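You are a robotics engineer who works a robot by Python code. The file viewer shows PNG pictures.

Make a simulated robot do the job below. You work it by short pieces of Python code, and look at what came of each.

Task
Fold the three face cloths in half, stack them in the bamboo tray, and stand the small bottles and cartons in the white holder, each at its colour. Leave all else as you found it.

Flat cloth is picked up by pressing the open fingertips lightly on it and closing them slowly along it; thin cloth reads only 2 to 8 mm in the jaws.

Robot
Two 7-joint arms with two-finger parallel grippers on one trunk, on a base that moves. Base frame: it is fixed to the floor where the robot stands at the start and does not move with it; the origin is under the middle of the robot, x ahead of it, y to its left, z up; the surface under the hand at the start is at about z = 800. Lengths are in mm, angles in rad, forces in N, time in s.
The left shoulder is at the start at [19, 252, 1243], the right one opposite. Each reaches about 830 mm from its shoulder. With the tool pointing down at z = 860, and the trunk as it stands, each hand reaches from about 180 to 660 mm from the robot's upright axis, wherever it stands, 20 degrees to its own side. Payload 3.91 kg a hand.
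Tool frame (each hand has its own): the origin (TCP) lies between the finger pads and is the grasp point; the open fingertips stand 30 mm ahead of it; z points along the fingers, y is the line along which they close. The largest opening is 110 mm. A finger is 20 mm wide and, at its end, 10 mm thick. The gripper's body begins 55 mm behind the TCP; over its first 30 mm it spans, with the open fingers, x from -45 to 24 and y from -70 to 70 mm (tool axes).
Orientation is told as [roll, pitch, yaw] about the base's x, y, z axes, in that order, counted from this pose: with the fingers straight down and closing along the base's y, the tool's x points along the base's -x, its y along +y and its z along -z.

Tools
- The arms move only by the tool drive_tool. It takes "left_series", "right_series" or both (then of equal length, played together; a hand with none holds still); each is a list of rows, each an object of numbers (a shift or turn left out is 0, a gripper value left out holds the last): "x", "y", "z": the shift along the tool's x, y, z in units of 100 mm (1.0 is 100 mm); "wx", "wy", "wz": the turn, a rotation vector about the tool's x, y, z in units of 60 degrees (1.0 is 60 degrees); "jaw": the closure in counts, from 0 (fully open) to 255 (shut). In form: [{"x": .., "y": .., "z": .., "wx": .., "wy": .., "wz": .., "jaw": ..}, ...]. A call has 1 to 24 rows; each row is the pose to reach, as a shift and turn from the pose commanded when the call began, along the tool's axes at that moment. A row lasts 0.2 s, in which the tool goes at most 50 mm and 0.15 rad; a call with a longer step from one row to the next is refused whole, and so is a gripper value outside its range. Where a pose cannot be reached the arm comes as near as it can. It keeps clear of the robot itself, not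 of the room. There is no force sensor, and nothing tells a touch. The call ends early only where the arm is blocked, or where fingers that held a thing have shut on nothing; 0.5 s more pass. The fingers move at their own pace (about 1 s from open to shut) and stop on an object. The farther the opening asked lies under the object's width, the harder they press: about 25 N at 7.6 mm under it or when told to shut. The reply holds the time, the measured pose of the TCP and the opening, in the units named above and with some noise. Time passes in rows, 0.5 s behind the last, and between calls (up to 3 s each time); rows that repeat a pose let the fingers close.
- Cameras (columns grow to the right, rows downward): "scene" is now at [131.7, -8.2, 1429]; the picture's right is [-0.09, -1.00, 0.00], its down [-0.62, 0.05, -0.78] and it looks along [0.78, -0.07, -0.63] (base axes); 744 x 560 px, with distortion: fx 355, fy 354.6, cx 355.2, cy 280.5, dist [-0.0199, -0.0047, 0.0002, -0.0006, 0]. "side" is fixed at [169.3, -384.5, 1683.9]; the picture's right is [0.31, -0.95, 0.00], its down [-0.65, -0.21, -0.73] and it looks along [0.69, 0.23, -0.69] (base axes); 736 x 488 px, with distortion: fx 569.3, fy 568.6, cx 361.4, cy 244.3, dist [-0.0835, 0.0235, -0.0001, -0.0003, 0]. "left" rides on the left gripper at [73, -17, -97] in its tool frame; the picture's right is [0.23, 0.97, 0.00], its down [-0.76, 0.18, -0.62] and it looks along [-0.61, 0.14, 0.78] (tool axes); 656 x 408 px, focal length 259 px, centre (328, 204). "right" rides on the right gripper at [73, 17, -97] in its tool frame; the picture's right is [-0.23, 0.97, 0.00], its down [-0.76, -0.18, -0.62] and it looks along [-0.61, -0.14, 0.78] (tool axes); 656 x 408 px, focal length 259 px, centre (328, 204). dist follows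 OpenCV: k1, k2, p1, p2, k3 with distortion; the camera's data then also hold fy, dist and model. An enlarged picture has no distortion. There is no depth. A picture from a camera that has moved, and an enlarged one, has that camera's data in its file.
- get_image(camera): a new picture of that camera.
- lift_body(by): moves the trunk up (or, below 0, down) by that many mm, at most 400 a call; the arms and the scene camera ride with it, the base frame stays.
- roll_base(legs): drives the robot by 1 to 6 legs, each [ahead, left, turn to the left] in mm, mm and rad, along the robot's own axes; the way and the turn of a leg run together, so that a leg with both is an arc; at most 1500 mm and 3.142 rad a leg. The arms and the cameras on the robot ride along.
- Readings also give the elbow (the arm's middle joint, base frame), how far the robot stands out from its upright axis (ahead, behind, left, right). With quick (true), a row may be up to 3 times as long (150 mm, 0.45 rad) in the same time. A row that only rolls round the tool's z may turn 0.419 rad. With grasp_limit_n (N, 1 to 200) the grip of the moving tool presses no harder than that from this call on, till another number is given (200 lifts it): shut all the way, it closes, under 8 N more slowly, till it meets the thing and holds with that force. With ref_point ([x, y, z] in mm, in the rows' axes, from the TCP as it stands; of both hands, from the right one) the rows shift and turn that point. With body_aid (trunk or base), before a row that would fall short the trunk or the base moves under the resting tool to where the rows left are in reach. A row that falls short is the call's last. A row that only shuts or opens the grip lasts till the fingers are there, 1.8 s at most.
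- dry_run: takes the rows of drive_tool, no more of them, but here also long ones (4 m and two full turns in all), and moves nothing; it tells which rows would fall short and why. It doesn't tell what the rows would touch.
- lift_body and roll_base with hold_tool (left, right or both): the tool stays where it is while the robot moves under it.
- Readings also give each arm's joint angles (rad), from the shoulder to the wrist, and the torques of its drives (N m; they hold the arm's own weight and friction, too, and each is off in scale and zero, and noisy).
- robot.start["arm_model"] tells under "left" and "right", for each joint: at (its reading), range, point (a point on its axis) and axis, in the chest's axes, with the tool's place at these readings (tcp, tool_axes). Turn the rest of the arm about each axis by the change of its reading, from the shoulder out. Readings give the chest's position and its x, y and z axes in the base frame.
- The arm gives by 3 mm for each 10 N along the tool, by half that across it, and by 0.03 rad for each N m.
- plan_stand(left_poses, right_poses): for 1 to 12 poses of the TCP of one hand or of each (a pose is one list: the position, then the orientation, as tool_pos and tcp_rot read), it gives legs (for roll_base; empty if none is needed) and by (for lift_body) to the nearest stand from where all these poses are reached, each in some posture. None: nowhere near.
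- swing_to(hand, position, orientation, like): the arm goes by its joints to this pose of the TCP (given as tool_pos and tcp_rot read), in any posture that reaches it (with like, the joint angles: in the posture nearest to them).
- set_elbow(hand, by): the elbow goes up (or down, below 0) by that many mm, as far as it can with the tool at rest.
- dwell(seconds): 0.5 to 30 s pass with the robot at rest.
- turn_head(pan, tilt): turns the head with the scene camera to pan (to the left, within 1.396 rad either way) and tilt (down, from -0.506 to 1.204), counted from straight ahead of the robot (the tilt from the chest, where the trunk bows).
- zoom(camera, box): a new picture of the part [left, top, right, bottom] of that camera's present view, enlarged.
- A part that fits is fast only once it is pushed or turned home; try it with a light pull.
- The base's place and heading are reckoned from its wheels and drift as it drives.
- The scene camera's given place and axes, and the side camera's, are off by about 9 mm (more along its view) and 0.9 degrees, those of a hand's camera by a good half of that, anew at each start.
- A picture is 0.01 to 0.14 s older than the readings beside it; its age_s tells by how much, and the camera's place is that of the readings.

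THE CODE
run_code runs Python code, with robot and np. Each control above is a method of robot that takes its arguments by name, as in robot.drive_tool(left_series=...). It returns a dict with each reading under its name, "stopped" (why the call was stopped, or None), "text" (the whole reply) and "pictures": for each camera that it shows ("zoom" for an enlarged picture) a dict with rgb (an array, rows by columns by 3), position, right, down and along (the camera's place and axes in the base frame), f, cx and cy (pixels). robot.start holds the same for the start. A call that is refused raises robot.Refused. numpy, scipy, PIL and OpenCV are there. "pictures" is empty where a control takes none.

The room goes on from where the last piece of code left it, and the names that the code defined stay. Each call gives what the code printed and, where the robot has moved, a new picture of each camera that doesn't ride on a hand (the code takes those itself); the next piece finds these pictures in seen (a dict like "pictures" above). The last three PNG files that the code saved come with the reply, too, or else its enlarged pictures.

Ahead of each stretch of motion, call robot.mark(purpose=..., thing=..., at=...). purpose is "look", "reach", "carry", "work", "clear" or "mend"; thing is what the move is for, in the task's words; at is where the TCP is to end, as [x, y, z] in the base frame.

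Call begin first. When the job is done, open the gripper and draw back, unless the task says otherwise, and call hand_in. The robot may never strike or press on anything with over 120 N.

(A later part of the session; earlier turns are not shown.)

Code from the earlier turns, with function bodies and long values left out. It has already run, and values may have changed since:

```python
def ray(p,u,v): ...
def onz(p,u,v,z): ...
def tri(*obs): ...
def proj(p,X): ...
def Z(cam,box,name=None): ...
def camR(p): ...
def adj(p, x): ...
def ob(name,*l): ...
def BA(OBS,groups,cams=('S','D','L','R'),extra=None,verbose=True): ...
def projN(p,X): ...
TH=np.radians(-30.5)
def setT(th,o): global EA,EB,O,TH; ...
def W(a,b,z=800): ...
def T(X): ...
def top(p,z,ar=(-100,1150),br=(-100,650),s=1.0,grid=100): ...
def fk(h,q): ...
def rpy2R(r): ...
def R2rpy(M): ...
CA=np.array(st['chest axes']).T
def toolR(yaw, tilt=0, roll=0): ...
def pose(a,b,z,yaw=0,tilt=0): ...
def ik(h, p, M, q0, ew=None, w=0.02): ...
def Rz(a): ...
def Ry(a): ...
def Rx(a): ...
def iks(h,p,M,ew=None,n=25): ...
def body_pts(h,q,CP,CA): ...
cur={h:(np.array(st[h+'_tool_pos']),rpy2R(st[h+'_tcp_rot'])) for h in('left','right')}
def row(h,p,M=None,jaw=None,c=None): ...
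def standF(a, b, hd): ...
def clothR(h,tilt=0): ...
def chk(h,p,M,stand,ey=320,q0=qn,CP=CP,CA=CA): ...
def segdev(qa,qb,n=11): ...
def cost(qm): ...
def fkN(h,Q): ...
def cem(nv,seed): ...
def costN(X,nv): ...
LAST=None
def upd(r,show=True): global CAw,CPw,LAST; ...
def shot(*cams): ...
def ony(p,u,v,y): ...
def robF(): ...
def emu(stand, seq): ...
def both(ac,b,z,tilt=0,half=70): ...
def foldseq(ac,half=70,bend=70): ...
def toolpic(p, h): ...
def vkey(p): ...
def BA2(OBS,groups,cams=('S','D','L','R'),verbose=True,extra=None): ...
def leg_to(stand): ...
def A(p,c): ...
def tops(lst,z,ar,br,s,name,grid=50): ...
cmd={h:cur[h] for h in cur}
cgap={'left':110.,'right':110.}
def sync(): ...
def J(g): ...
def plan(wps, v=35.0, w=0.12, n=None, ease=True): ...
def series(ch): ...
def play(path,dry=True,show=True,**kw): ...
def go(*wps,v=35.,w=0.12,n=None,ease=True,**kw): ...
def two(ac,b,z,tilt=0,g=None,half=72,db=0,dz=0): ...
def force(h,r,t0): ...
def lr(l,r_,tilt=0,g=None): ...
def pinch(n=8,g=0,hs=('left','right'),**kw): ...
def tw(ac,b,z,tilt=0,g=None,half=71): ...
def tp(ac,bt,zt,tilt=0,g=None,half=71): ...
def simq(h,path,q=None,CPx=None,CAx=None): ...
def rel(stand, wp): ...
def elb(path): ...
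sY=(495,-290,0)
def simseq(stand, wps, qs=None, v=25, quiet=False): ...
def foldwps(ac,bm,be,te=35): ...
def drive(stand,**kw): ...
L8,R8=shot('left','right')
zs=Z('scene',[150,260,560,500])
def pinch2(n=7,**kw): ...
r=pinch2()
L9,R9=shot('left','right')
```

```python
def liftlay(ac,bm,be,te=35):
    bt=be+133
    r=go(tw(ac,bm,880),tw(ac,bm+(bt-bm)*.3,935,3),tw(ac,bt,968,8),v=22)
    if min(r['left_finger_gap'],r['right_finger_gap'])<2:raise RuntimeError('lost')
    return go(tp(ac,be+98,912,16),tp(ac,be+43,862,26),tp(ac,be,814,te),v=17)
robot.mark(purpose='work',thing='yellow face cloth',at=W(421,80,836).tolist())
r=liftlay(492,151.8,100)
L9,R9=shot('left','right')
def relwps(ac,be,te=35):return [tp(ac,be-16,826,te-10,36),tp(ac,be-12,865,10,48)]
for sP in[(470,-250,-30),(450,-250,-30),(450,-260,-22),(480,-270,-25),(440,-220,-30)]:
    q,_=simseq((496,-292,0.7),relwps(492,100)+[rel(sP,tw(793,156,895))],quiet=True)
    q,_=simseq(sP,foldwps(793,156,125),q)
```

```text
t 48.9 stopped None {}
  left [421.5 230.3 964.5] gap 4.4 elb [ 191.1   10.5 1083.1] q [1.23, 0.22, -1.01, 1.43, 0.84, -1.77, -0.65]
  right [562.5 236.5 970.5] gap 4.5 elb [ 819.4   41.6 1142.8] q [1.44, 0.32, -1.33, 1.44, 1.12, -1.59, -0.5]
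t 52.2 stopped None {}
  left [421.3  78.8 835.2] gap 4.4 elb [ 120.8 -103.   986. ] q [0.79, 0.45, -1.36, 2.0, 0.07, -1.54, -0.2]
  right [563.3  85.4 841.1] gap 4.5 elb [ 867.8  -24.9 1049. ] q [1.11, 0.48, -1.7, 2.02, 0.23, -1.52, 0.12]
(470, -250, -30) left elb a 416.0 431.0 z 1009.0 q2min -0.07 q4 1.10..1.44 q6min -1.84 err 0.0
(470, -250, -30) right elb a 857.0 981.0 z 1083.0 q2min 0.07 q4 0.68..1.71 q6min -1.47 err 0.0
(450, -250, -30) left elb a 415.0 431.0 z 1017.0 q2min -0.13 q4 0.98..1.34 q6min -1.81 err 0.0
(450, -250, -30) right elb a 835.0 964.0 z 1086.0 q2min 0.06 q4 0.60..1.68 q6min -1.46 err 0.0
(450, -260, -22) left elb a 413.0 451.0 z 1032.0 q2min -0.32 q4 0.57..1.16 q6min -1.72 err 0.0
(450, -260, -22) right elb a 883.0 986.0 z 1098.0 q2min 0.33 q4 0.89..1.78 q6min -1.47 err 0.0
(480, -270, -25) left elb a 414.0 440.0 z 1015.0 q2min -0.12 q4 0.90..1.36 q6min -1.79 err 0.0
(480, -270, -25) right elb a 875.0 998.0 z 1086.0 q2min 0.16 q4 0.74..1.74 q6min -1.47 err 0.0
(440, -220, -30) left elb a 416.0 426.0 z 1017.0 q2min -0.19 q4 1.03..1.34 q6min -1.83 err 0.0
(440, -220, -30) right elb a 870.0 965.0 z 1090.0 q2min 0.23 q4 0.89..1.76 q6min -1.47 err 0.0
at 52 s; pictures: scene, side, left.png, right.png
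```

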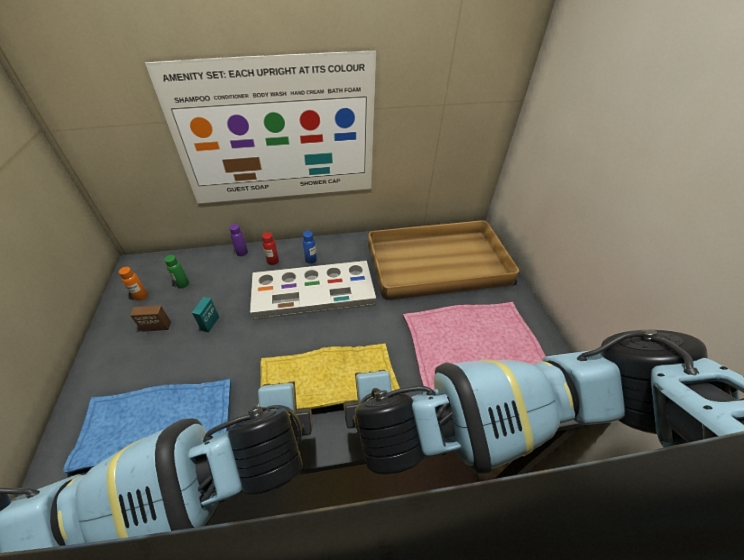

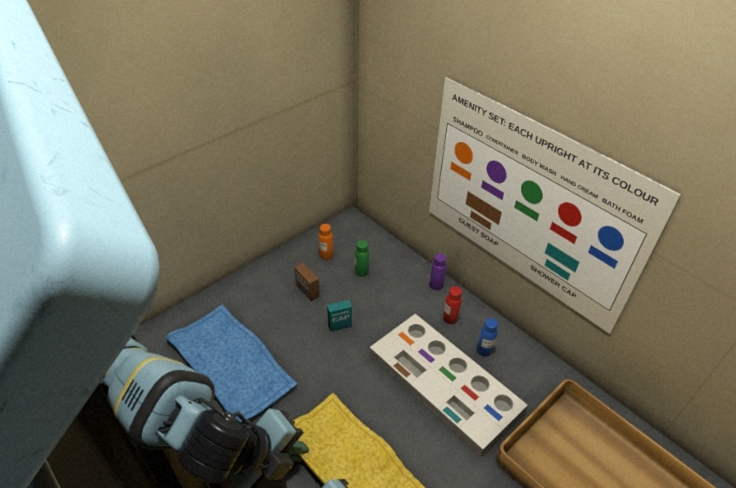

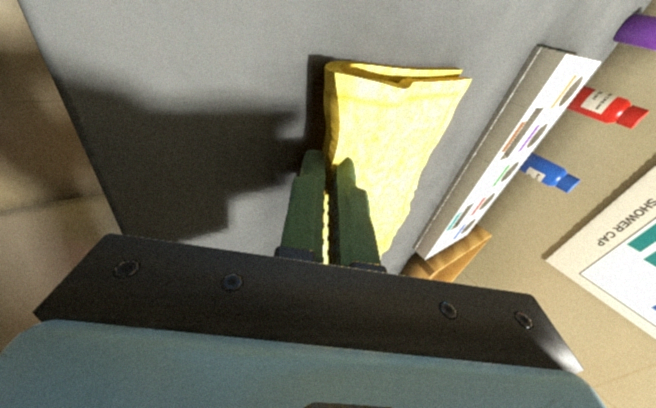

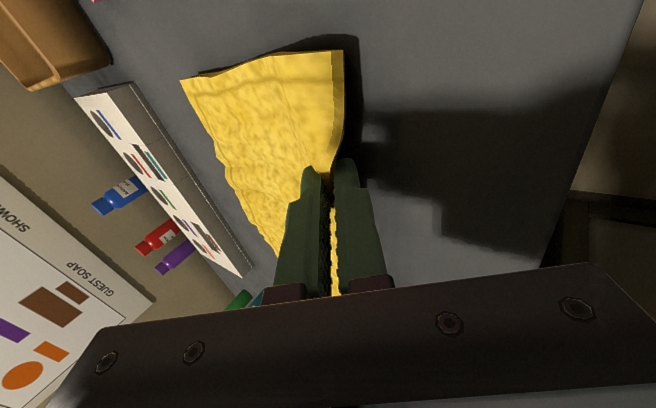

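```python
S4=seen['scene'];zt=Z('scene',[355,205,535,315],'z1');zh=Z('scene',[215,215,395,325],'z2');zi=Z('scene',[100,245,240,345],'z3')
def lower(h,q,dz):
    p,M,pts,_=fk(h,q);z0=(CA@pts[3])[2]
    q2,e=ik(h,p,M,q,lambda pts:0.3*((CA@pts[3])[2]-z0-dz),w=0.005);return q2
for sP in[(470,-250,-30),(450,-230,-30),(450,-200,-35),(470,-220,-35)]:
  for dz in(-50,-80):
    q,_=simseq((496,-292,0.7),relwps(492,100)+[rel(sP,tw(793,156,890))],quiet=True)
    q['right']=lower('right',q['right'],dz);print(dz,q['right'].round(2).tolist())
    q,_=simseq(sP,foldwps(793,156,120,30),q)
```

```text
-50 [1.21, 0.29, -1.05, 1.17, 0.95, -1.64, -1.37]
(470, -250, -30) left elb a 416.0 429.0 z 1008.0 q2min -0.06 q4 1.12..1.45 q6min -1.85 err 0.0
(470, -250, -30) right elb a 855.0 943.0 z 1024.0 q2min 0.07 q4 0.77..1.69 q6min -1.65 err 0.0
-80 [1.09, 0.2, -0.79, 1.17, 0.71, -1.75, -1.48]
(470, -250, -30) left elb a 416.0 429.0 z 1008.0 q2min -0.06 q4 1.12..1.45 q6min -1.85 err 0.0
(470, -250, -30) right elb a 839.0 903.0 z 981.0 q2min 0.01 q4 0.77..1.69 q6min -1.77 err 0.0
-50 [1.2, 0.37, -1.07, 1.25, 0.98, -1.63, -1.37]
(450, -230, -30) left elb a 416.0 427.0 z 1013.0 q2min -0.14 q4 1.07..1.38 q6min -1.84 err 0.0
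(450, -230, -30) right elb a 862.0 937.0 z 1033.0 q2min 0.17 q4 0.90..1.73 q6min -1.65 err 0.0
-80 [1.08, 0.29, -0.83, 1.25, 0.78, -1.74, -1.47]
(450, -230, -30) left elb a 416.0 427.0 z 1013.0 q2min -0.14 q4 1.07..1.38 q6min -1.84 err 0.0
(450, -230, -30) right elb a 845.0 903.0 z 992.0 q2min 0.11 q4 0.90..1.73 q6min -1.77 err 0.0
-50 [1.21, 0.34, -1.11, 1.28, 0.99, -1.64, -1.38]
(450, -200, -35) left elb a 414.0 432.0 z 1001.0 q2min -0.09 q4 1.26..1.51 q6min -1.91 err 0.0
(450, -200, -35) right elb a 863.0 930.0 z 1030.0 q2min 0.13 q4 0.96..1.75 q6min -1.66 err 0.0
-80 [1.09, 0.26, -0.88, 1.28, 0.79, -1.75, -1.47]
(450, -200, -35) left elb a 414.0 432.0 z 1001.0 q2min -0.09 q4 1.26..1.51 q6min -1.91 err 0.0
(450, -200, -35) right elb a 846.0 898.0 z 991.0 q2min 0.07 q4 0.96..1.75 q6min -1.77 err 0.0
-50 [1.21, 0.26, -1.1, 1.21, 0.96, -1.64, -1.38]
(470, -220, -35) left elb a 415.0 430.0 z 997.0 q2min -0.01 q4 1.32..1.58 q6min -1.92 err 0.0
(470, -220, -35) right elb a 859.0 937.0 z 1022.0 q2min 0.04 q4 0.85..1.71 q6min -1.66 err 0.0
-80 [1.09, 0.18, -0.86, 1.21, 0.74, -1.75, -1.48]
(470, -220, -35) left elb a 415.0 430.0 z 997.0 q2min -0.01 q4 1.32..1.58 q6min -1.92 err 0.0
(470, -220, -35) right elb a 842.0 900.0 z 982.0 q2min -0.02 q4 0.85..1.71 q6min -1.77 err 0.0
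at 52 s; pictures: z1.png, z2.png, z3.png
```

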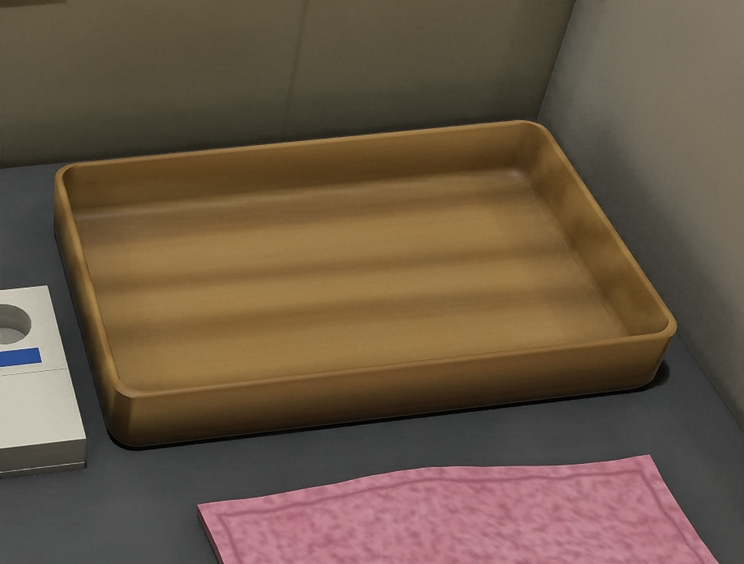

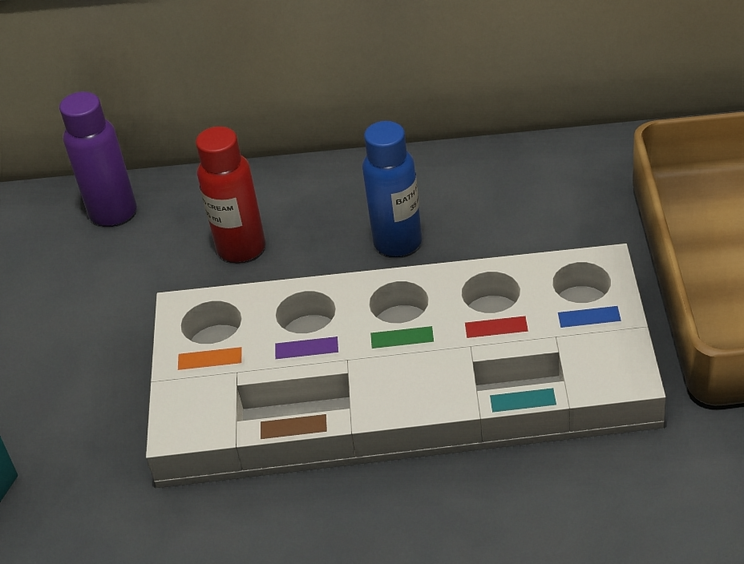

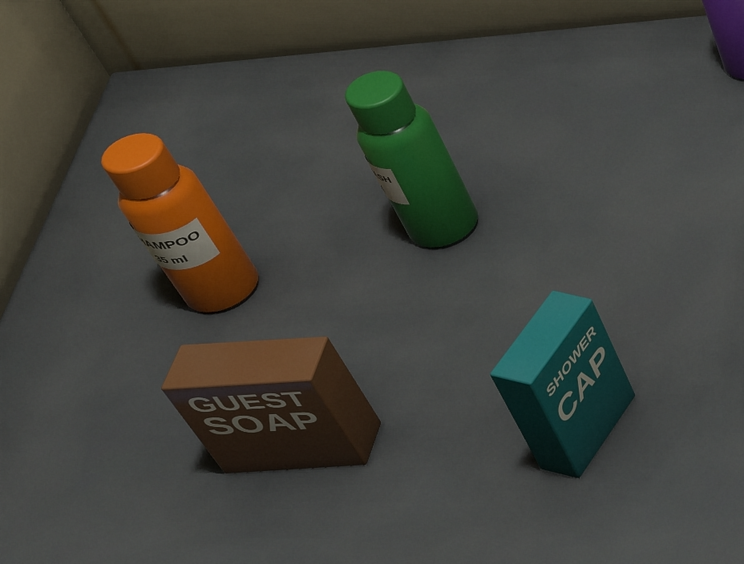

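```python
def release(wps,g=28,v=25):
    pth=[{h:(cmd[h][0],cmd[h][1],g*.64) for h in cmd},{h:(cmd[h][0],cmd[h][1],g) for h in cmd}]
    sv=dict(cgap);cgap.update(left=g,right=g);pth+=plan(wps,v);cgap.update(sv);return pth
sP=(460,-232,-32)
pth=release(relwps(492,100)+[rel(sP,tw(790,150,892,0,55))]);elb(pth)
robot.mark(purpose='clear',thing='yellow face cloth',at=pth[-1]['left'][0].tolist())
r=play(pth)
robot.mark(purpose='reach',thing='pink face cloth',at=W(861,153,895).tolist())
r=upd(robot.set_elbow(hand='right',by=-95))
r=drive(sP)
L8,R8=shot('left','right');zs=Z('scene',[150,260,560,500])
tops([A(zs,'S'),A(L8,'L'),A(R8,'R')],802,(630,990),(-20,360),1.4,'t1')
```

```text
left elbow a 121.0 270.0 zmin 986.0 end [ 270.  -22. 1030.] [1.03, -0.02, -0.99, 1.32, 0.67, -1.81, -0.03] err 0.0
right elbow a 841.0 870.0 zmin 1049.0 end [ 841.   32. 1131.] [1.41, 0.39, -1.44, 1.25, 1.25, -1.45, -1.26] err 0.0
t 55.9 stopped None {}
  left [510.4 166.3 887.8] gap 54.9 elb [ 268.5  -20.4 1030.9] q [1.04, -0.02, -1.0, 1.31, 0.68, -1.8, -0.03]
  right [625.7 247.8 893.4] gap 54.7 elb [ 841.3   31.3 1130. ] q [1.4, 0.39, -1.44, 1.25, 1.25, -1.45, -1.26]
t 57.5 stopped None {}
  left [510.  166.  888.3] gap 54.9 elb [ 268.5  -20.4 1030.9] q [1.04, -0.01, -1.0, 1.31, 0.68, -1.8, -0.03]
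  right [625.5 247.9 894.4] gap 54.7 elb [ 792.8   -7.6 1038.9] q [1.04, 0.21, -0.75, 1.25, 0.68, -1.79, -1.51]
t 59.5 stopped None {}
  left [710.  150.4 888. ] gap 54.9 elb [ 406.   118.6 1031.1] q [1.04, -0.01, -1.0, 1.32, 0.68, -1.8, -0.03]
  right [852.4 159.9 894.4] gap 54.7 elb [ 860.9 -145.3 1040. ] q [1.04, 0.22, -0.75, 1.25, 0.68, -1.79, -1.5]
stand [ 459.6 -233.1] -30.7 [600.0, 280.0, 320.0, 380.0]
at 60 s; pictures: scene, side, left.png, right.png, t1.png
```

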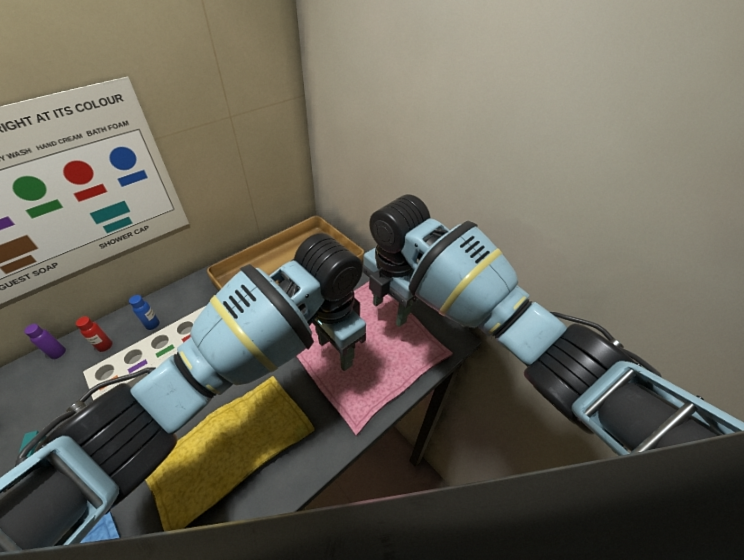

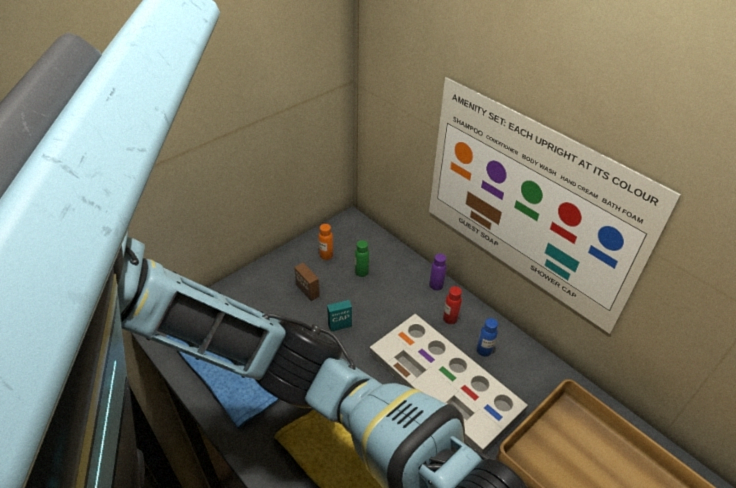

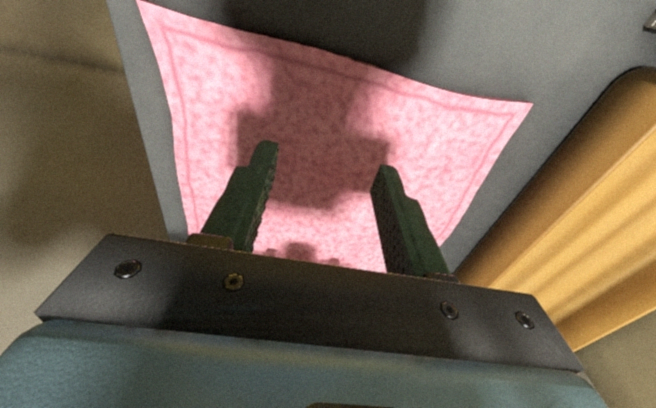

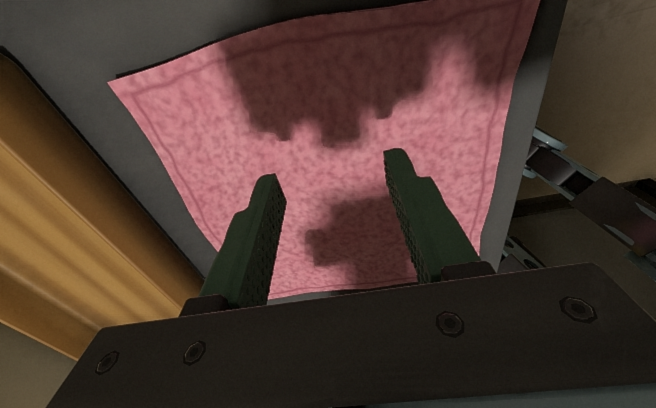

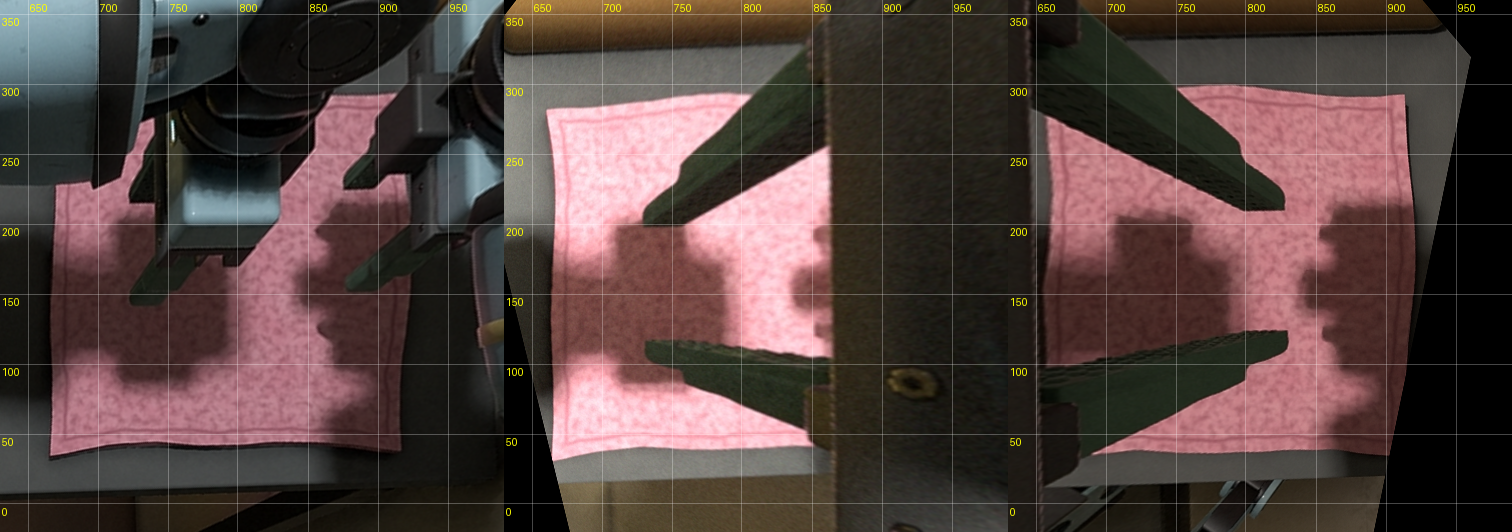

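```python
def tw(ac,b,z,tilt=0,g=None,half=71):return two(ac,b,z,tilt,g,half,db=2.3,dz=3.0)
simseq((459.6,-233.1,-30.7),foldwps(787,161.6,120,30))
robot.mark(purpose='reach',thing='pink face cloth',at=W(716,159,827).tolist())
r=go(tw(787,161.6,850,0,55),tw(787,161.6,829.6,0,55),v=14)
dv={h:round(cur[h][0][2]-cmd[h][0][2],1) for h in cur};print(dv,r['left_joint torques'],r['right_joint torques'])
if min(dv.values())>1.4 and max(dv.values())<5:
    robot.mark(purpose='work',thing='pink face cloth',at=cur['left'][0].tolist())
    r=pinch(n=1)
L9,R9=shot('left','right')
tops([A(L9,'L'),A(R9,'R')],802,(630,990),(-20,360),1.4,'t1')
```

```text
(459.6, -233.1, -30.7) left elb a 410.0 421.0 z 1008.0 q2min -0.07 q4 1.14..1.47 q6min -1.86 err 0.0
(459.6, -233.1, -30.7) right elb a 838.0 888.0 z 973.0 q2min 0.04 q4 0.90..1.74 q6min -1.80 err 0.0
t 61.0 stopped None {}
  left [716.1 159.8 828.8] gap 54.9 elb [ 412.3  105.8 1023.9] q [1.0, -0.05, -1.03, 1.13, 0.65, -1.63, -0.12]
  right [858.2 163.7 834.8] gap 54.9 elb [ 847.3 -144.  1029.9] q [1.01, 0.18, -0.78, 1.08, 0.64, -1.63, -1.55]
{'left': np.float64(2.2), 'right': np.float64(2.2)} [15.13, -4.72, 3.48, 4.08, 0.36, 0.14, 0.05] [16.32, -4.03, 4.18, 6.4, 0.09, 0.65, -0.2]
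t 63.1 stopped None {}
  left [716.5 160.2 828.8] gap 4.7 elb [ 413.1  106.5 1024. ] q [1.01, -0.05, -1.03, 1.12, 0.65, -1.63, -0.13]
  right [857.6 165.1 834.4] gap 4.4 elb [ 847.3 -144.  1029.9] q [1.01, 0.18, -0.78, 1.08, 0.64, -1.63, -1.55]
at 63 s; pictures: scene, side, left.png, right.png, t1.png
```

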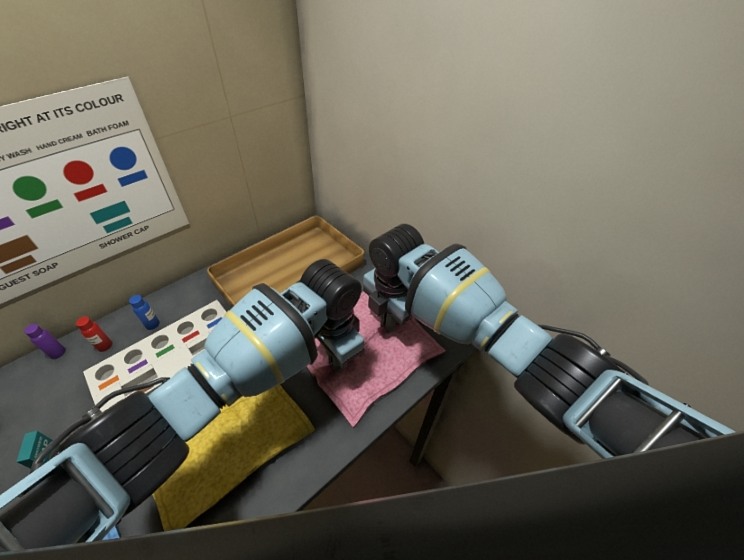

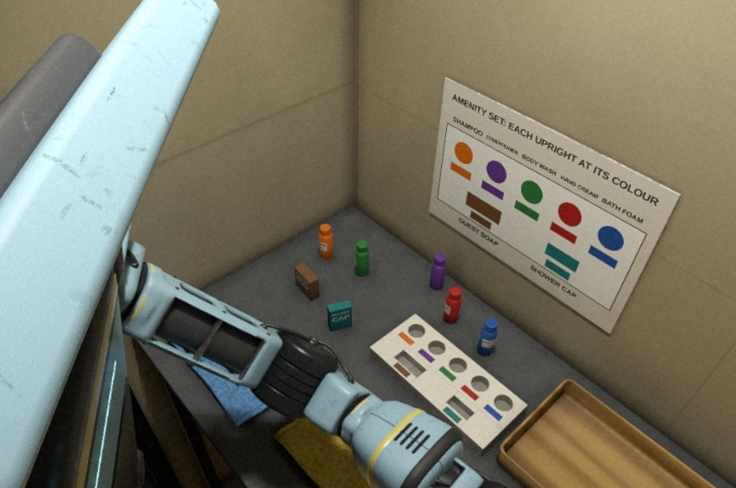

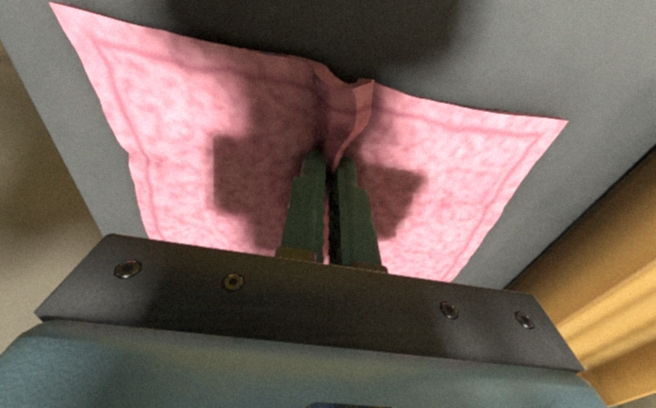

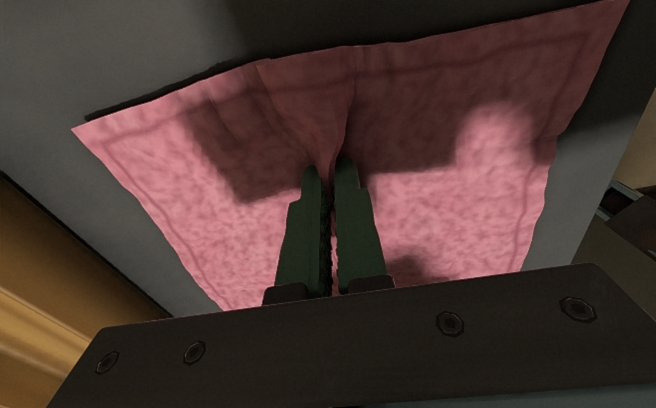

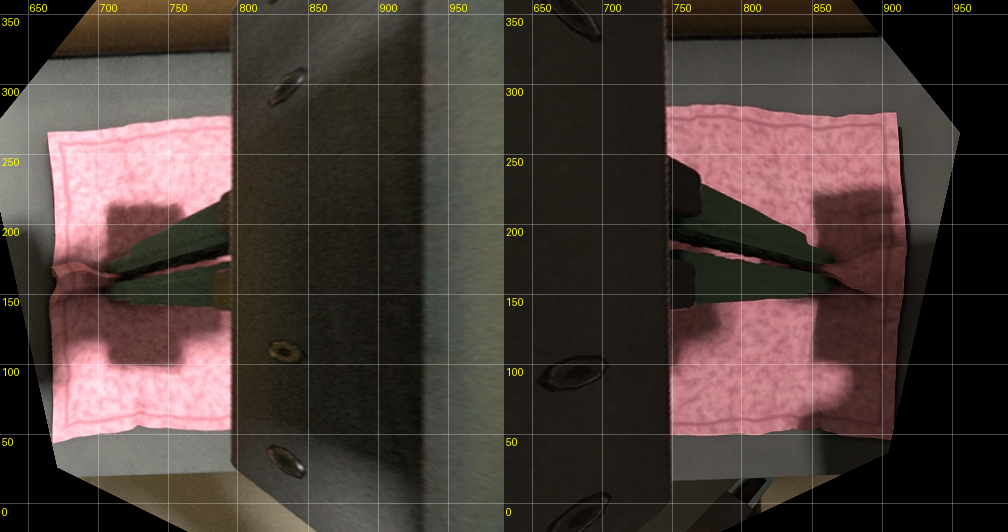

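```python
ztA=A(zt,'S')
print('tray base',[T(onz(ztA,u,v,797)) for u,v in[(135,447),(645,387)]])
for zz in(840,845,850):print(zz,[T(onz(ztA,u,v,zz))[:2] for u,v in[(135,396),(655,338),(80,162),(515,121),(115,378),(676,322),(56,180),(548,135)]])
print('floor',[T(onz(ztA,u,v,801))[:2] for u,v in[(90,218),(515,172),(630,330)]])
def traywps(ac=793,be=385,zt=822):return [tp(ac,260,985,25),tp(ac,be+110,zt+135,38),tp(ac,be+85,zt+92,36),tp(ac,be+40,zt+46,32),tp(ac,be,zt,26)]
def pickwps(ac,bf):return [tp(ac,bf+5,850,15),tp(ac,bf+12,803,15),tp(ac,bf+28,806,15),tp(ac,bf+50,900,18)]
for sT in[(560,-130,-25),(590,-140,-15),(540,-110,-32),(560,-160,-20),(520,-130,-28),(600,-170,-12),(500,-100,-35)]:
    q,i=simseq(sT,traywps());q,i=simseq(sT,pickwps(787,170),q)
    print('   ',emu(sT,traywps()+pickwps(787,170))[:200])
```

```text
tray base [array([642.7, 333.9, 797. ]), array([941.9, 341.9, 797. ])]
840 [array([639.7, 333.3]), array([932.5, 340.2]), array([642.5, 532.1]), array([927.4, 538.7]), array([631.4, 347.5]), array([949.5, 350.7]), array([625. , 516.5]), array([942.9, 522. ])]
845 [array([638.5, 328.9]), array([928.7, 335.7]), array([641.3, 525.9]), array([923.7, 532.5]), array([630.3, 343. ]), array([945.6, 346.1]), array([623.9, 510.5]), array([939.1, 515.9])]
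850 [array([637.3, 324.4]), array([925. , 331.2]), array([640.1, 519.7]), array([920. , 526.2]), array([629.2, 338.4]), array([941.7, 341.6]), array([622.9, 504.4]), array([935.3, 509.8])]
floor [array([649.1, 523.1]), array([936., 534.]), array([949.8, 383.5])]
(560, -130, -25) left elb a 413.0 471.0 z 1020.0 q2min -0.01 q4 1.25..1.89 q6min -1.97 err 0.0
(560, -130, -25) right elb a 895.0 973.0 z 1007.0 q2min -0.03 q4 0.97..2.00 q6min -1.89 err 0.0
(560, -130, -25) left elb a 417.0 436.0 z 1033.0 q2min 0.15 q4 1.47..1.87 q6min -1.85 err 0.0
(560, -130, -25) right elb a 924.0 972.0 z 960.0 q2min 0.17 q4 1.36..2.03 q6min -1.80 err 0.0
    every row is in reach
(590, -140, -15) left elb a 415.0 447.0 z 1020.0 q2min -0.02 q4 1.17..1.84 q6min -1.97 err 0.0
(590, -140, -15) right elb a 940.0 1009.0 z 991.0 q2min 0.15 q4 1.22..2.14 q6min -1.95 err 0.0
(590, -140, -15) left elb a 411.0 419.0 z 1017.0 q2min 0.09 q4 1.36..1.82 q6min -1.86 err 0.0
(590, -140, -15) right elb a 967.0 1015.0 z 960.0 q2min 0.30 q4 1.53..2.16 q6min -1.84 err 0.0
    every row is in reach
(540, -110, -32) left elb a 415.0 491.0 z 1018.0 q2min -0.01 q4 1.26..1.95 q6min -1.96 err 0.0
(540, -110, -32) right elb a 869.0 952.0 z 1013.0 q2min -0.12 q4 0.86..1.94 q6min -1.86 err 0.0
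(540, -110, -32) left elb a 427.0 462.0 z 1048.0 q2min 0.17 q4 1.57..1.91 q6min -1.84 err 0.0
(540, -110, -32) right elb a 897.0 943.0 z 962.0 q2min 0.10 q4 1.29..1.98 q6min -1.78 err 0.0
    every row is in reach
(560, -160, -20) left elb a 416.0 445.0 z 1023.0 q2min -0.02 q4 1.07..1.76 q6min -1.97 err 0.0
(560, -160, -20) right elb a 893.0 979.0 z 1012.0 q2min 0.02 q4 0.90..1.97 q6min -1.87 err 0.0
(560, -160, -20) left elb a 410.0 419.0 z 1015.0 q2min 0.09 q4 1.27..1.74 q6min -1.86 err 0.0
(560, -160, -20) right elb a 927.0 979.0 z 963.0 q2min 0.21 q4 1.32..2.01 q6min -1.79 err 0.0
    every row is in reach
(520, -130, -28) left elb a 413.0 451.0 z 1022.0 q2min -0.02 q4 1.24..1.78 q6min -1.96 err 0.0
(520, -130, -28) right elb a 857.0 944.0 z 1017.0 q2min -0.07 q4 0.79..1.91 q6min -1.84 err 0.0
(520, -130, -28) left elb a 417.0 436.0 z 1037.0 q2min 0.09 q4 1.36..1.76 q6min -1.84 err 0.0
(520, -130, -28) right elb a 889.0 939.0 z 967.0 q2min 0.15 q4 1.25..1.95 q6min -1.76 err 0.0
    every row is in reach
(600, -170, -12) left elb a 421.0 456.0 z 1023.0 q2min -0.03 q4 0.97..1.76 q6min -1.97 err 0.0
(600, -170, -12) right elb a 937.0 1012.0 z 999.0 q2min 0.14 q4 1.11..2.08 q6min -1.93 err 0.0
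(600, -170, -12) left elb a 408.0 430.0 z 1000.0 q2min 0.04 q4 1.23..1.75 q6min -1.87 err 0.0
(600, -170, -12) right elb a 969.0 1019.0 z 960.0 q2min 0.29 q4 1.46..2.11 q6min -1.84 err 0.0
    every row is in reach
(500, -100, -35) left elb a 416.0 472.0 z 1020.0 q2min -0.01 q4 1.25..1.85 q6min -1.97 err 0.0
(500, -100, -35) right elb a 835.0 922.0 z 1018.0 q2min -0.14 q4 0.75..1.88 q6min -1.83 err 0.0
(500, -100, -35) left elb a 429.0 463.0 z 1049.0 q2min 0.10 q4 1.49..1.81 q6min -1.84 err 0.0
(500, -100, -35) right elb a 865.0 910.0 z 968.0 q2min 0.10 q4 1.22..1.92 q6min -1.75 err 0.0
    every row is in reach
at 63 s; pictures: scene, side
```

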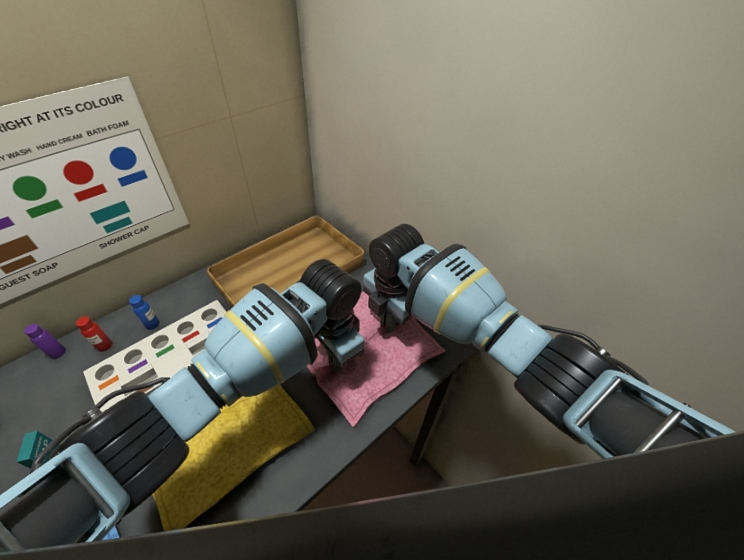

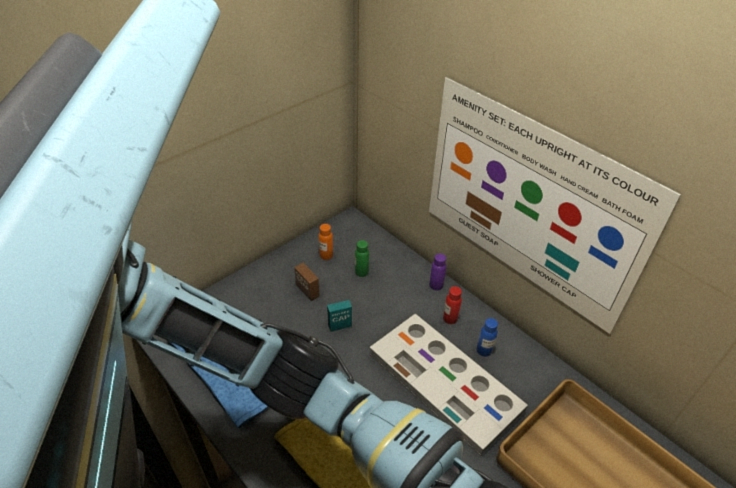

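```python
def reachable(h,p,M):
    R0_,t0=robF();t=robot.dry_run(**{h+'_series':[row(h,R0_@np.array(p,float)+t0,R0_@M,c=cmd)]})['text']
    return ('every row' in t) or ('another posture' in t),t
def dirR(d,xh):
    z=np.array(d,float);z/=np.linalg.norm(z);x=np.array(xh,float);x-=z*(x@z);x/=np.linalg.norm(x);return np.c_[x,np.cross(z,x),z]
import time
t0=time.time()
for y in(0,110,170,230):
    M=dirR([-1,-.3,-.6],[0,0,1]);res=[]
    for x in(160,120,90,60,30,0,-30):
        ok,t=reachable('left',np.array([x,y,790])-30*M[:,2],M);res.append((x,ok))
        if not ok:break
    print(y,res,t[:150],round(time.time()-t0))
```

```text
0 [(160, True), (120, True), (90, True), (60, True), (30, True), (0, True), (-30, False)] left hand would fall short: row 1 (row 1: the arm would meet the robot's body; short by 30.0 mm and 0.105 rad; no clear posture reaches the last pose  1
110 [(160, True), (120, True), (90, True), (60, True), (30, True), (0, True), (-30, False)] left hand would fall short: row 1 (row 1: the arm would meet the robot's body; short by 15.0 mm and 0.052 rad; no clear posture reaches the last pose  1
170 [(160, True), (120, True), (90, True), (60, True), (30, True), (0, True), (-30, False)] left hand would fall short: row 1 (row 1: the arm would meet the robot's body; short by 15.0 mm and 0.052 rad; no clear posture reaches the last pose  2
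230 [(160, True), (120, True), (90, True), (60, True), (30, True), (0, True), (-30, True)] every row is in reach 2
at 63 s; pictures: scene, side
```

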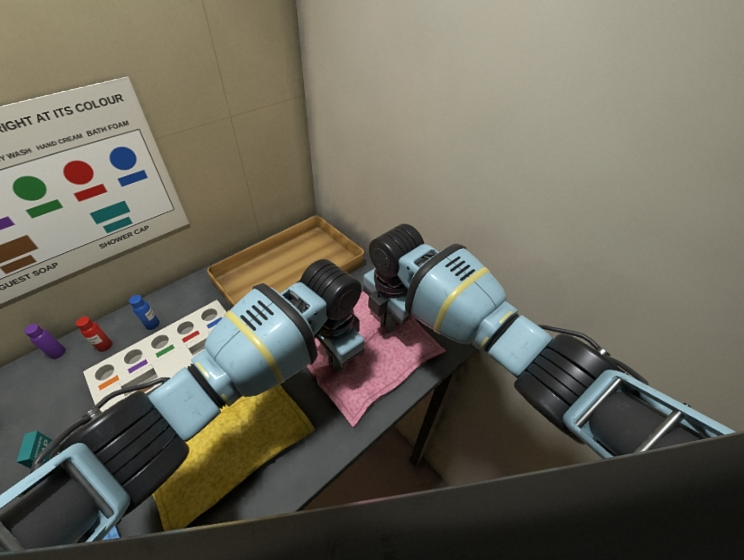

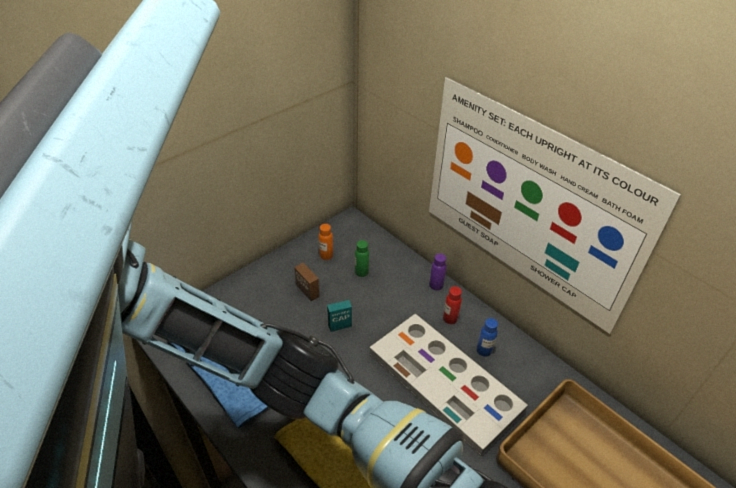

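```python
be=150;ac=787;bm=162.5
simseq((459.6,-233.1,-30.7),[tw(ac,bm,880),tw(ac,195,935,5),tw(ac,be+128,967,15),tp(ac,be+98,912,20),tp(ac,be+43,862,26),tp(ac,be,814,32)]+relwps(ac,be,32))
robot.mark(purpose='work',thing='pink face cloth',at=W(716,135,836).tolist())
r=go(tw(ac,bm,880),tw(ac,195,935,5),tw(ac,be+128,967,15),v=22)
assert min(r['left_finger_gap'],r['right_finger_gap'])>2
r=go(tp(ac,be+98,912,20),tp(ac,be+43,862,26),tp(ac,be,814,32),v=17)
L9,R9=shot('left','right')
```

```text
(459.6, -233.1, -30.7) left elb a 409.0 419.0 z 1011.0 q2min -0.05 q4 1.16..1.42 q6min -1.84 err 0.0
(459.6, -233.1, -30.7) right elb a 832.0 881.0 z 975.0 q2min 0.02 q4 0.85..1.65 q6min -1.78 err 0.0
t 65.8 stopped None {}
  left [716.8 277.  963.4] gap 4.4 elb [ 420.7  160.6 1095.9] q [1.27, 0.01, -0.99, 1.14, 0.6, -1.76, -0.21]
  right [858.3 280.9 969.4] gap 4.3 elb [ 831.4  -73.2 1112.9] q [1.31, 0.03, -0.71, 0.85, 0.66, -1.52, -1.6]
t 69.1 stopped None {}
  left [716.5 132.3 836. ] gap 4.4 elb [ 413.7   91.7 1012.9] q [0.98, -0.06, -1.36, 1.33, 0.2, -1.72, 0.21]
  right [858.1 136.5 842.5] gap 4.3 elb [ 871.2 -271.5  975.8] q [0.66, 0.44, -0.66, 1.64, 0.56, -1.18, -1.47]
at 69 s; pictures: scene, side, left.png, right.png
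```

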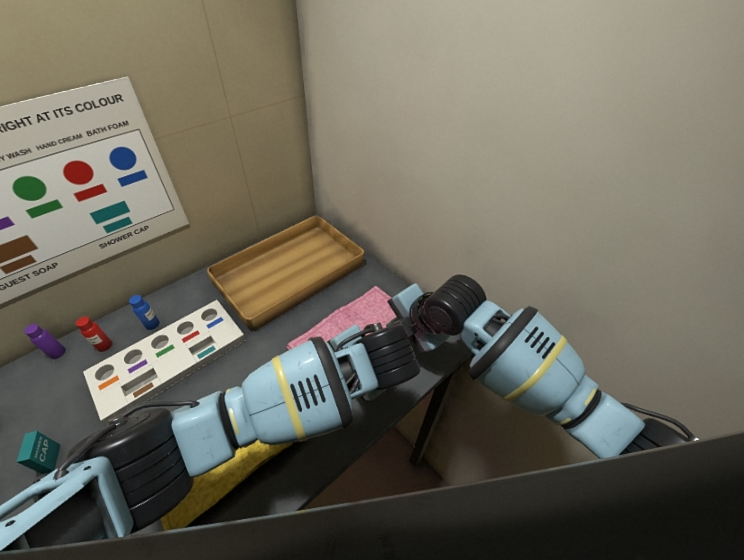

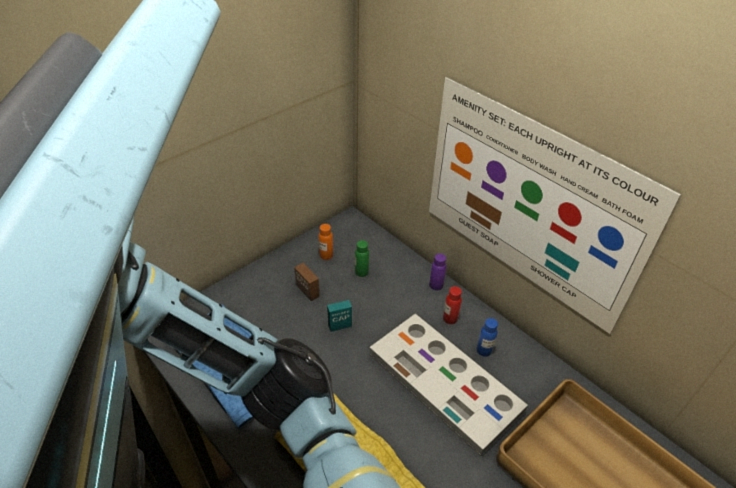

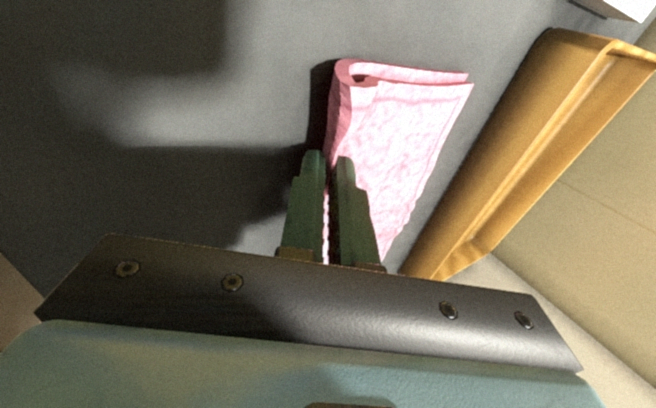

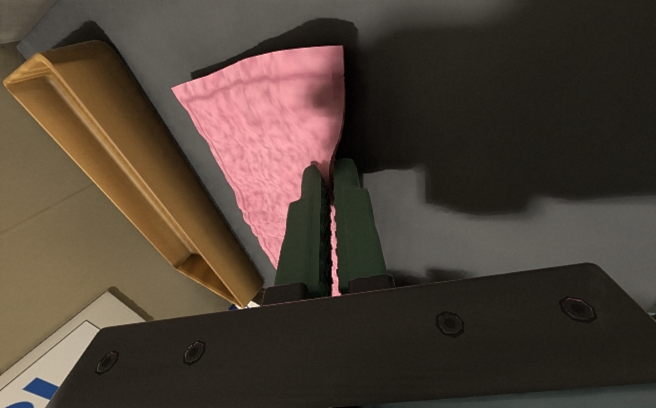

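```python
sNow=(459.6,-233.1,-30.7)
for sY2 in[(490,-270,0),(470,-260,-8),(490,-240,-5)]:
    q,_=simseq(sNow,relwps(787,150,32)+[rel(sY2,tp(492,85,860,15))],quiet=True)
    q,_=simseq(sY2,pickwps(492,88)+[tp(492,170,985,25)],q)
    for sT in[(490,-150,-29),(470,-140,-29)]:
        q2,_=simseq(sY2,[rel(sT,tp(793,400,985,30))] if False else [tp(492,175,985,25)],q,quiet=True)
        q2,_=simseq(sT,traywps()[1:]+pickwps(787,138),q2)
```

```text
(490, -270, 0) left elb a 127.0 142.0 z 995.0 q2min 0.37 q4 1.89..2.07 q6min -1.92 err 0.0
(490, -270, 0) right elb a 791.0 828.0 z 938.0 q2min 0.21 q4 1.90..2.07 q6min -1.98 err 0.0
(490, -150, -29) left elb a 327.0 430.0 z 981.0 q2min -0.06 q4 1.03..1.99 q6min -1.97 err 0.0
(490, -150, -29) right elb a 795.0 981.0 z 1029.0 q2min -0.20 q4 0.19..1.96 q6min -1.88 err 0.0
(470, -140, -29) left elb a 309.0 430.0 z 987.0 q2min -0.12 q4 0.95..1.99 q6min -1.95 err 0.0
(470, -140, -29) right elb a 811.0 969.0 z 1034.0 q2min -0.08 q4 0.42..1.96 q6min -1.87 err 0.0
(470, -260, -8) left elb a 118.0 135.0 z 991.0 q2min 0.46 q4 1.99..2.18 q6min -1.96 err 0.0
(470, -260, -8) right elb a 773.0 803.0 z 940.0 q2min 0.14 q4 1.85..2.01 q6min -1.97 err 0.0
(490, -150, -29) left elb a 296.0 429.0 z 991.0 q2min -0.04 q4 1.02..2.09 q6min -1.94 err 0.0
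(490, -150, -29) right elb a 786.0 888.0 z 1039.0 q2min -0.24 q4 0.09..1.91 q6min -1.87 err 175.5
(470, -140, -29) left elb a 278.0 428.0 z 996.0 q2min -0.10 q4 0.95..2.09 q6min -1.98 err 0.0
(470, -140, -29) right elb a 809.0 956.0 z 1017.0 q2min -0.09 q4 0.42..1.95 q6min -1.87 err 0.0
(490, -240, -5) left elb a 118.0 136.0 z 991.0 q2min 0.47 q4 2.04..2.24 q6min -1.97 err 0.0
(490, -240, -5) right elb a 807.0 831.0 z 946.0 q2min 0.22 q4 1.92..2.09 q6min -1.97 err 0.0
(490, -150, -29) left elb a 292.0 429.0 z 991.0 q2min -0.04 q4 1.02..2.15 q6min -1.94 err 0.0
(490, -150, -29) right elb a 795.0 987.0 z 1036.0 q2min -0.20 q4 0.19..1.99 q6min -1.88 err 0.3
(470, -140, -29) left elb a 274.0 428.0 z 996.0 q2min -0.10 q4 0.95..2.15 q6min -1.98 err 0.0
(470, -140, -29) right elb a 813.0 975.0 z 1042.0 q2min -0.07 q4 0.43..2.00 q6min -1.88 err 0.0
at 69 s; pictures: none, as the robot has not moved
```

```python
sY2=(490,-280,0)
pth=release(relwps(787,150,32)+[rel(sY2,tp(492,90,865,15,44))]);elb(pth)
robot.mark(purpose='clear',thing='pink face cloth',at=pth[-1]['left'][0].tolist())
r=play(pth)
robot.mark(purpose='reach',thing='yellow face cloth',at=W(421,85,890).tolist())
r=drive(sY2)
L8,R8=shot('left','right');zs=Z('scene',[150,260,560,500])
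tops([A(zs,'S'),A(L8,'L'),A(R8,'R')],808,(320,680),(0,300),1.4,'t1')
```

```text
left elbow a 268.0 414.0 zmin 1008.0 end [ 268.  151. 1009.] [0.91, 0.41, -1.21, 2.05, 0.57, -1.79, -0.25] err 0.0
right elbow a 806.0 882.0 zmin 947.0 end [ 806. -248.  947.] [0.59, 0.24, -0.83, 2.06, 0.28, -1.96, -0.63] err 0.0
t 72.6 stopped None {}
  left [584.  111.9 891.3] gap 45.4 elb [ 268.9  152.6 1009.9] q [0.92, 0.41, -1.21, 2.05, 0.58, -1.79, -0.25]
  right [708.5  43.4 897.7] gap 45.2 elb [ 803.8 -249.6  945.9] q [0.59, 0.23, -0.83, 2.06, 0.27, -1.96, -0.64]
t 74.5 stopped None {}
  left [426.2  82.4 891.4] gap 45.4 elb [ 133.4  -41.1 1010. ] q [0.92, 0.41, -1.21, 2.05, 0.58, -1.79, -0.25]
  right [568.4  85.4 897.4] gap 45.2 elb [ 797.3 -119.9  945.8] q [0.59, 0.23, -0.82, 2.06, 0.27, -1.96, -0.64]
stand [ 484.5 -277.6] -0.7 [400.0, 280.0, 420.0, 380.0]
at 74 s; pictures: scene, side, left.png, right.png, t1.png
```

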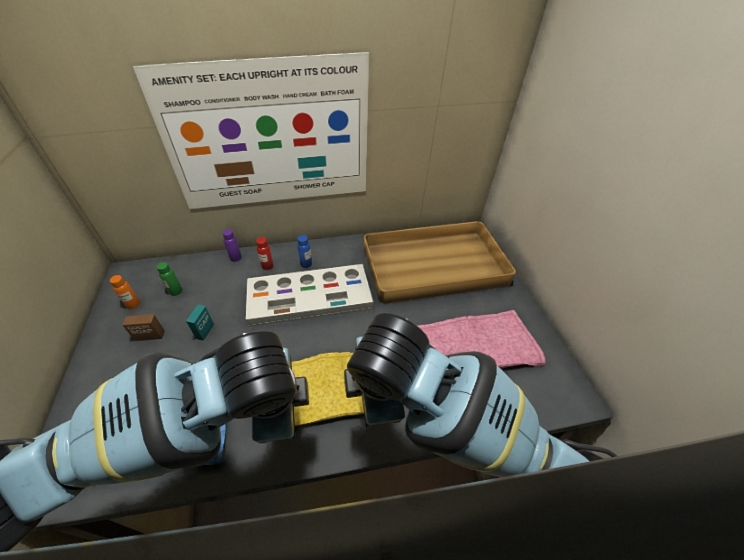

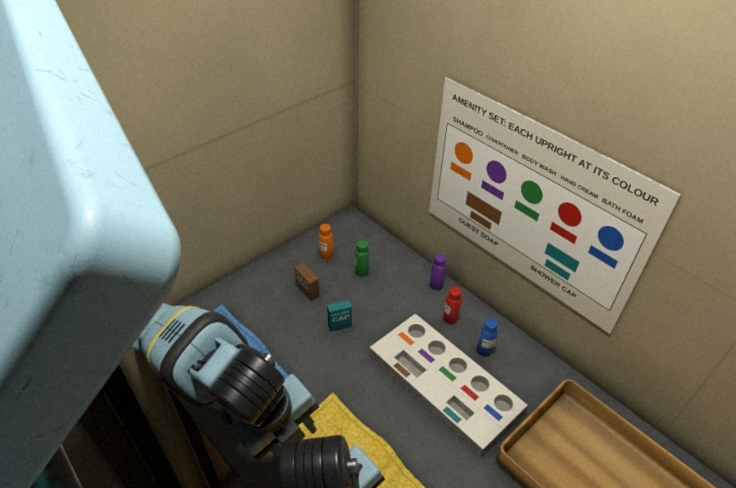

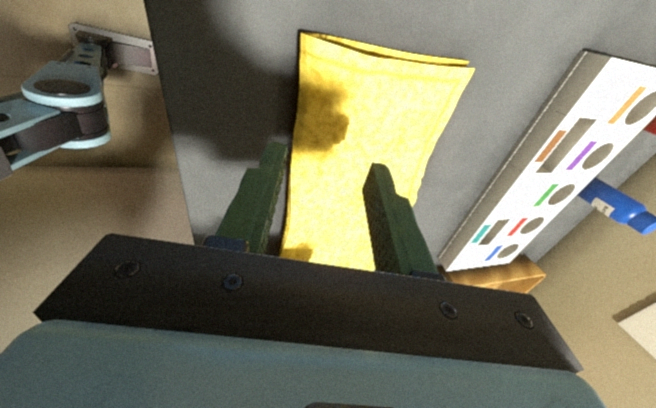

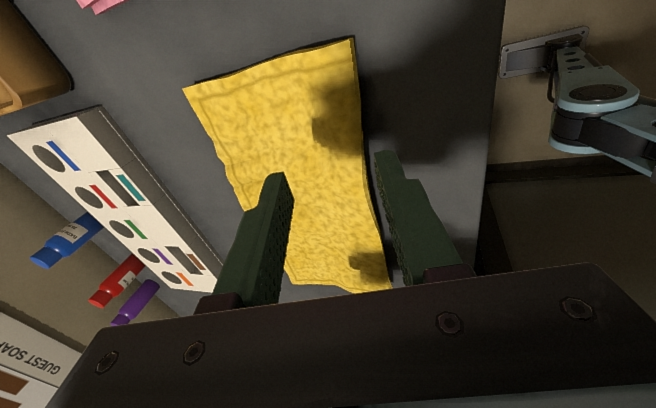

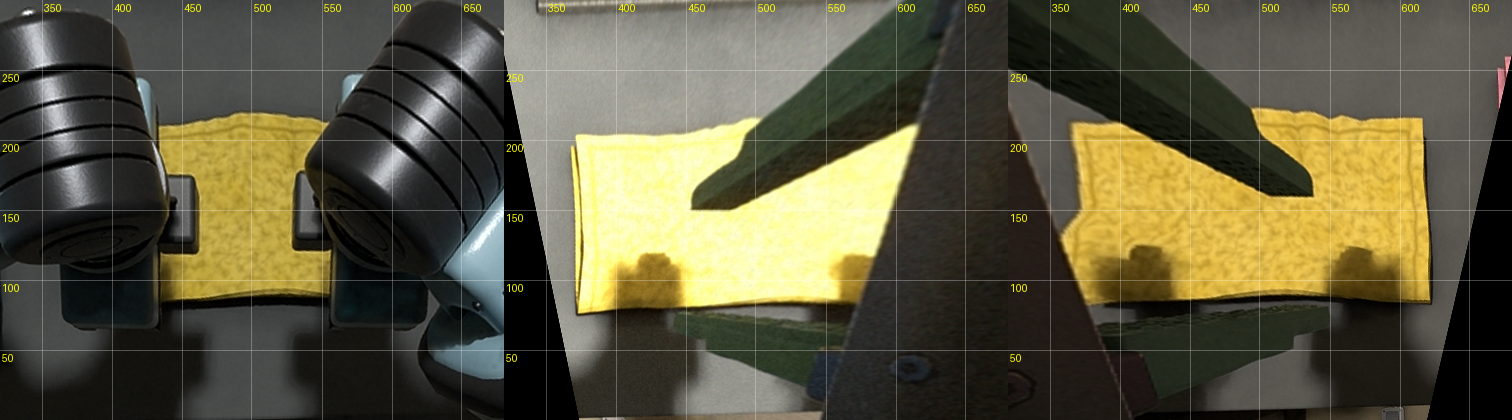

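```python
zl=Z('left',[280,10,490,140],'z1');zr=Z('right',[160,20,400,170],'z2');zp=Z('scene',[410,290,570,390],'z3')
```

```text
at 74 s; pictures: z1.png, z2.png, z3.png
```

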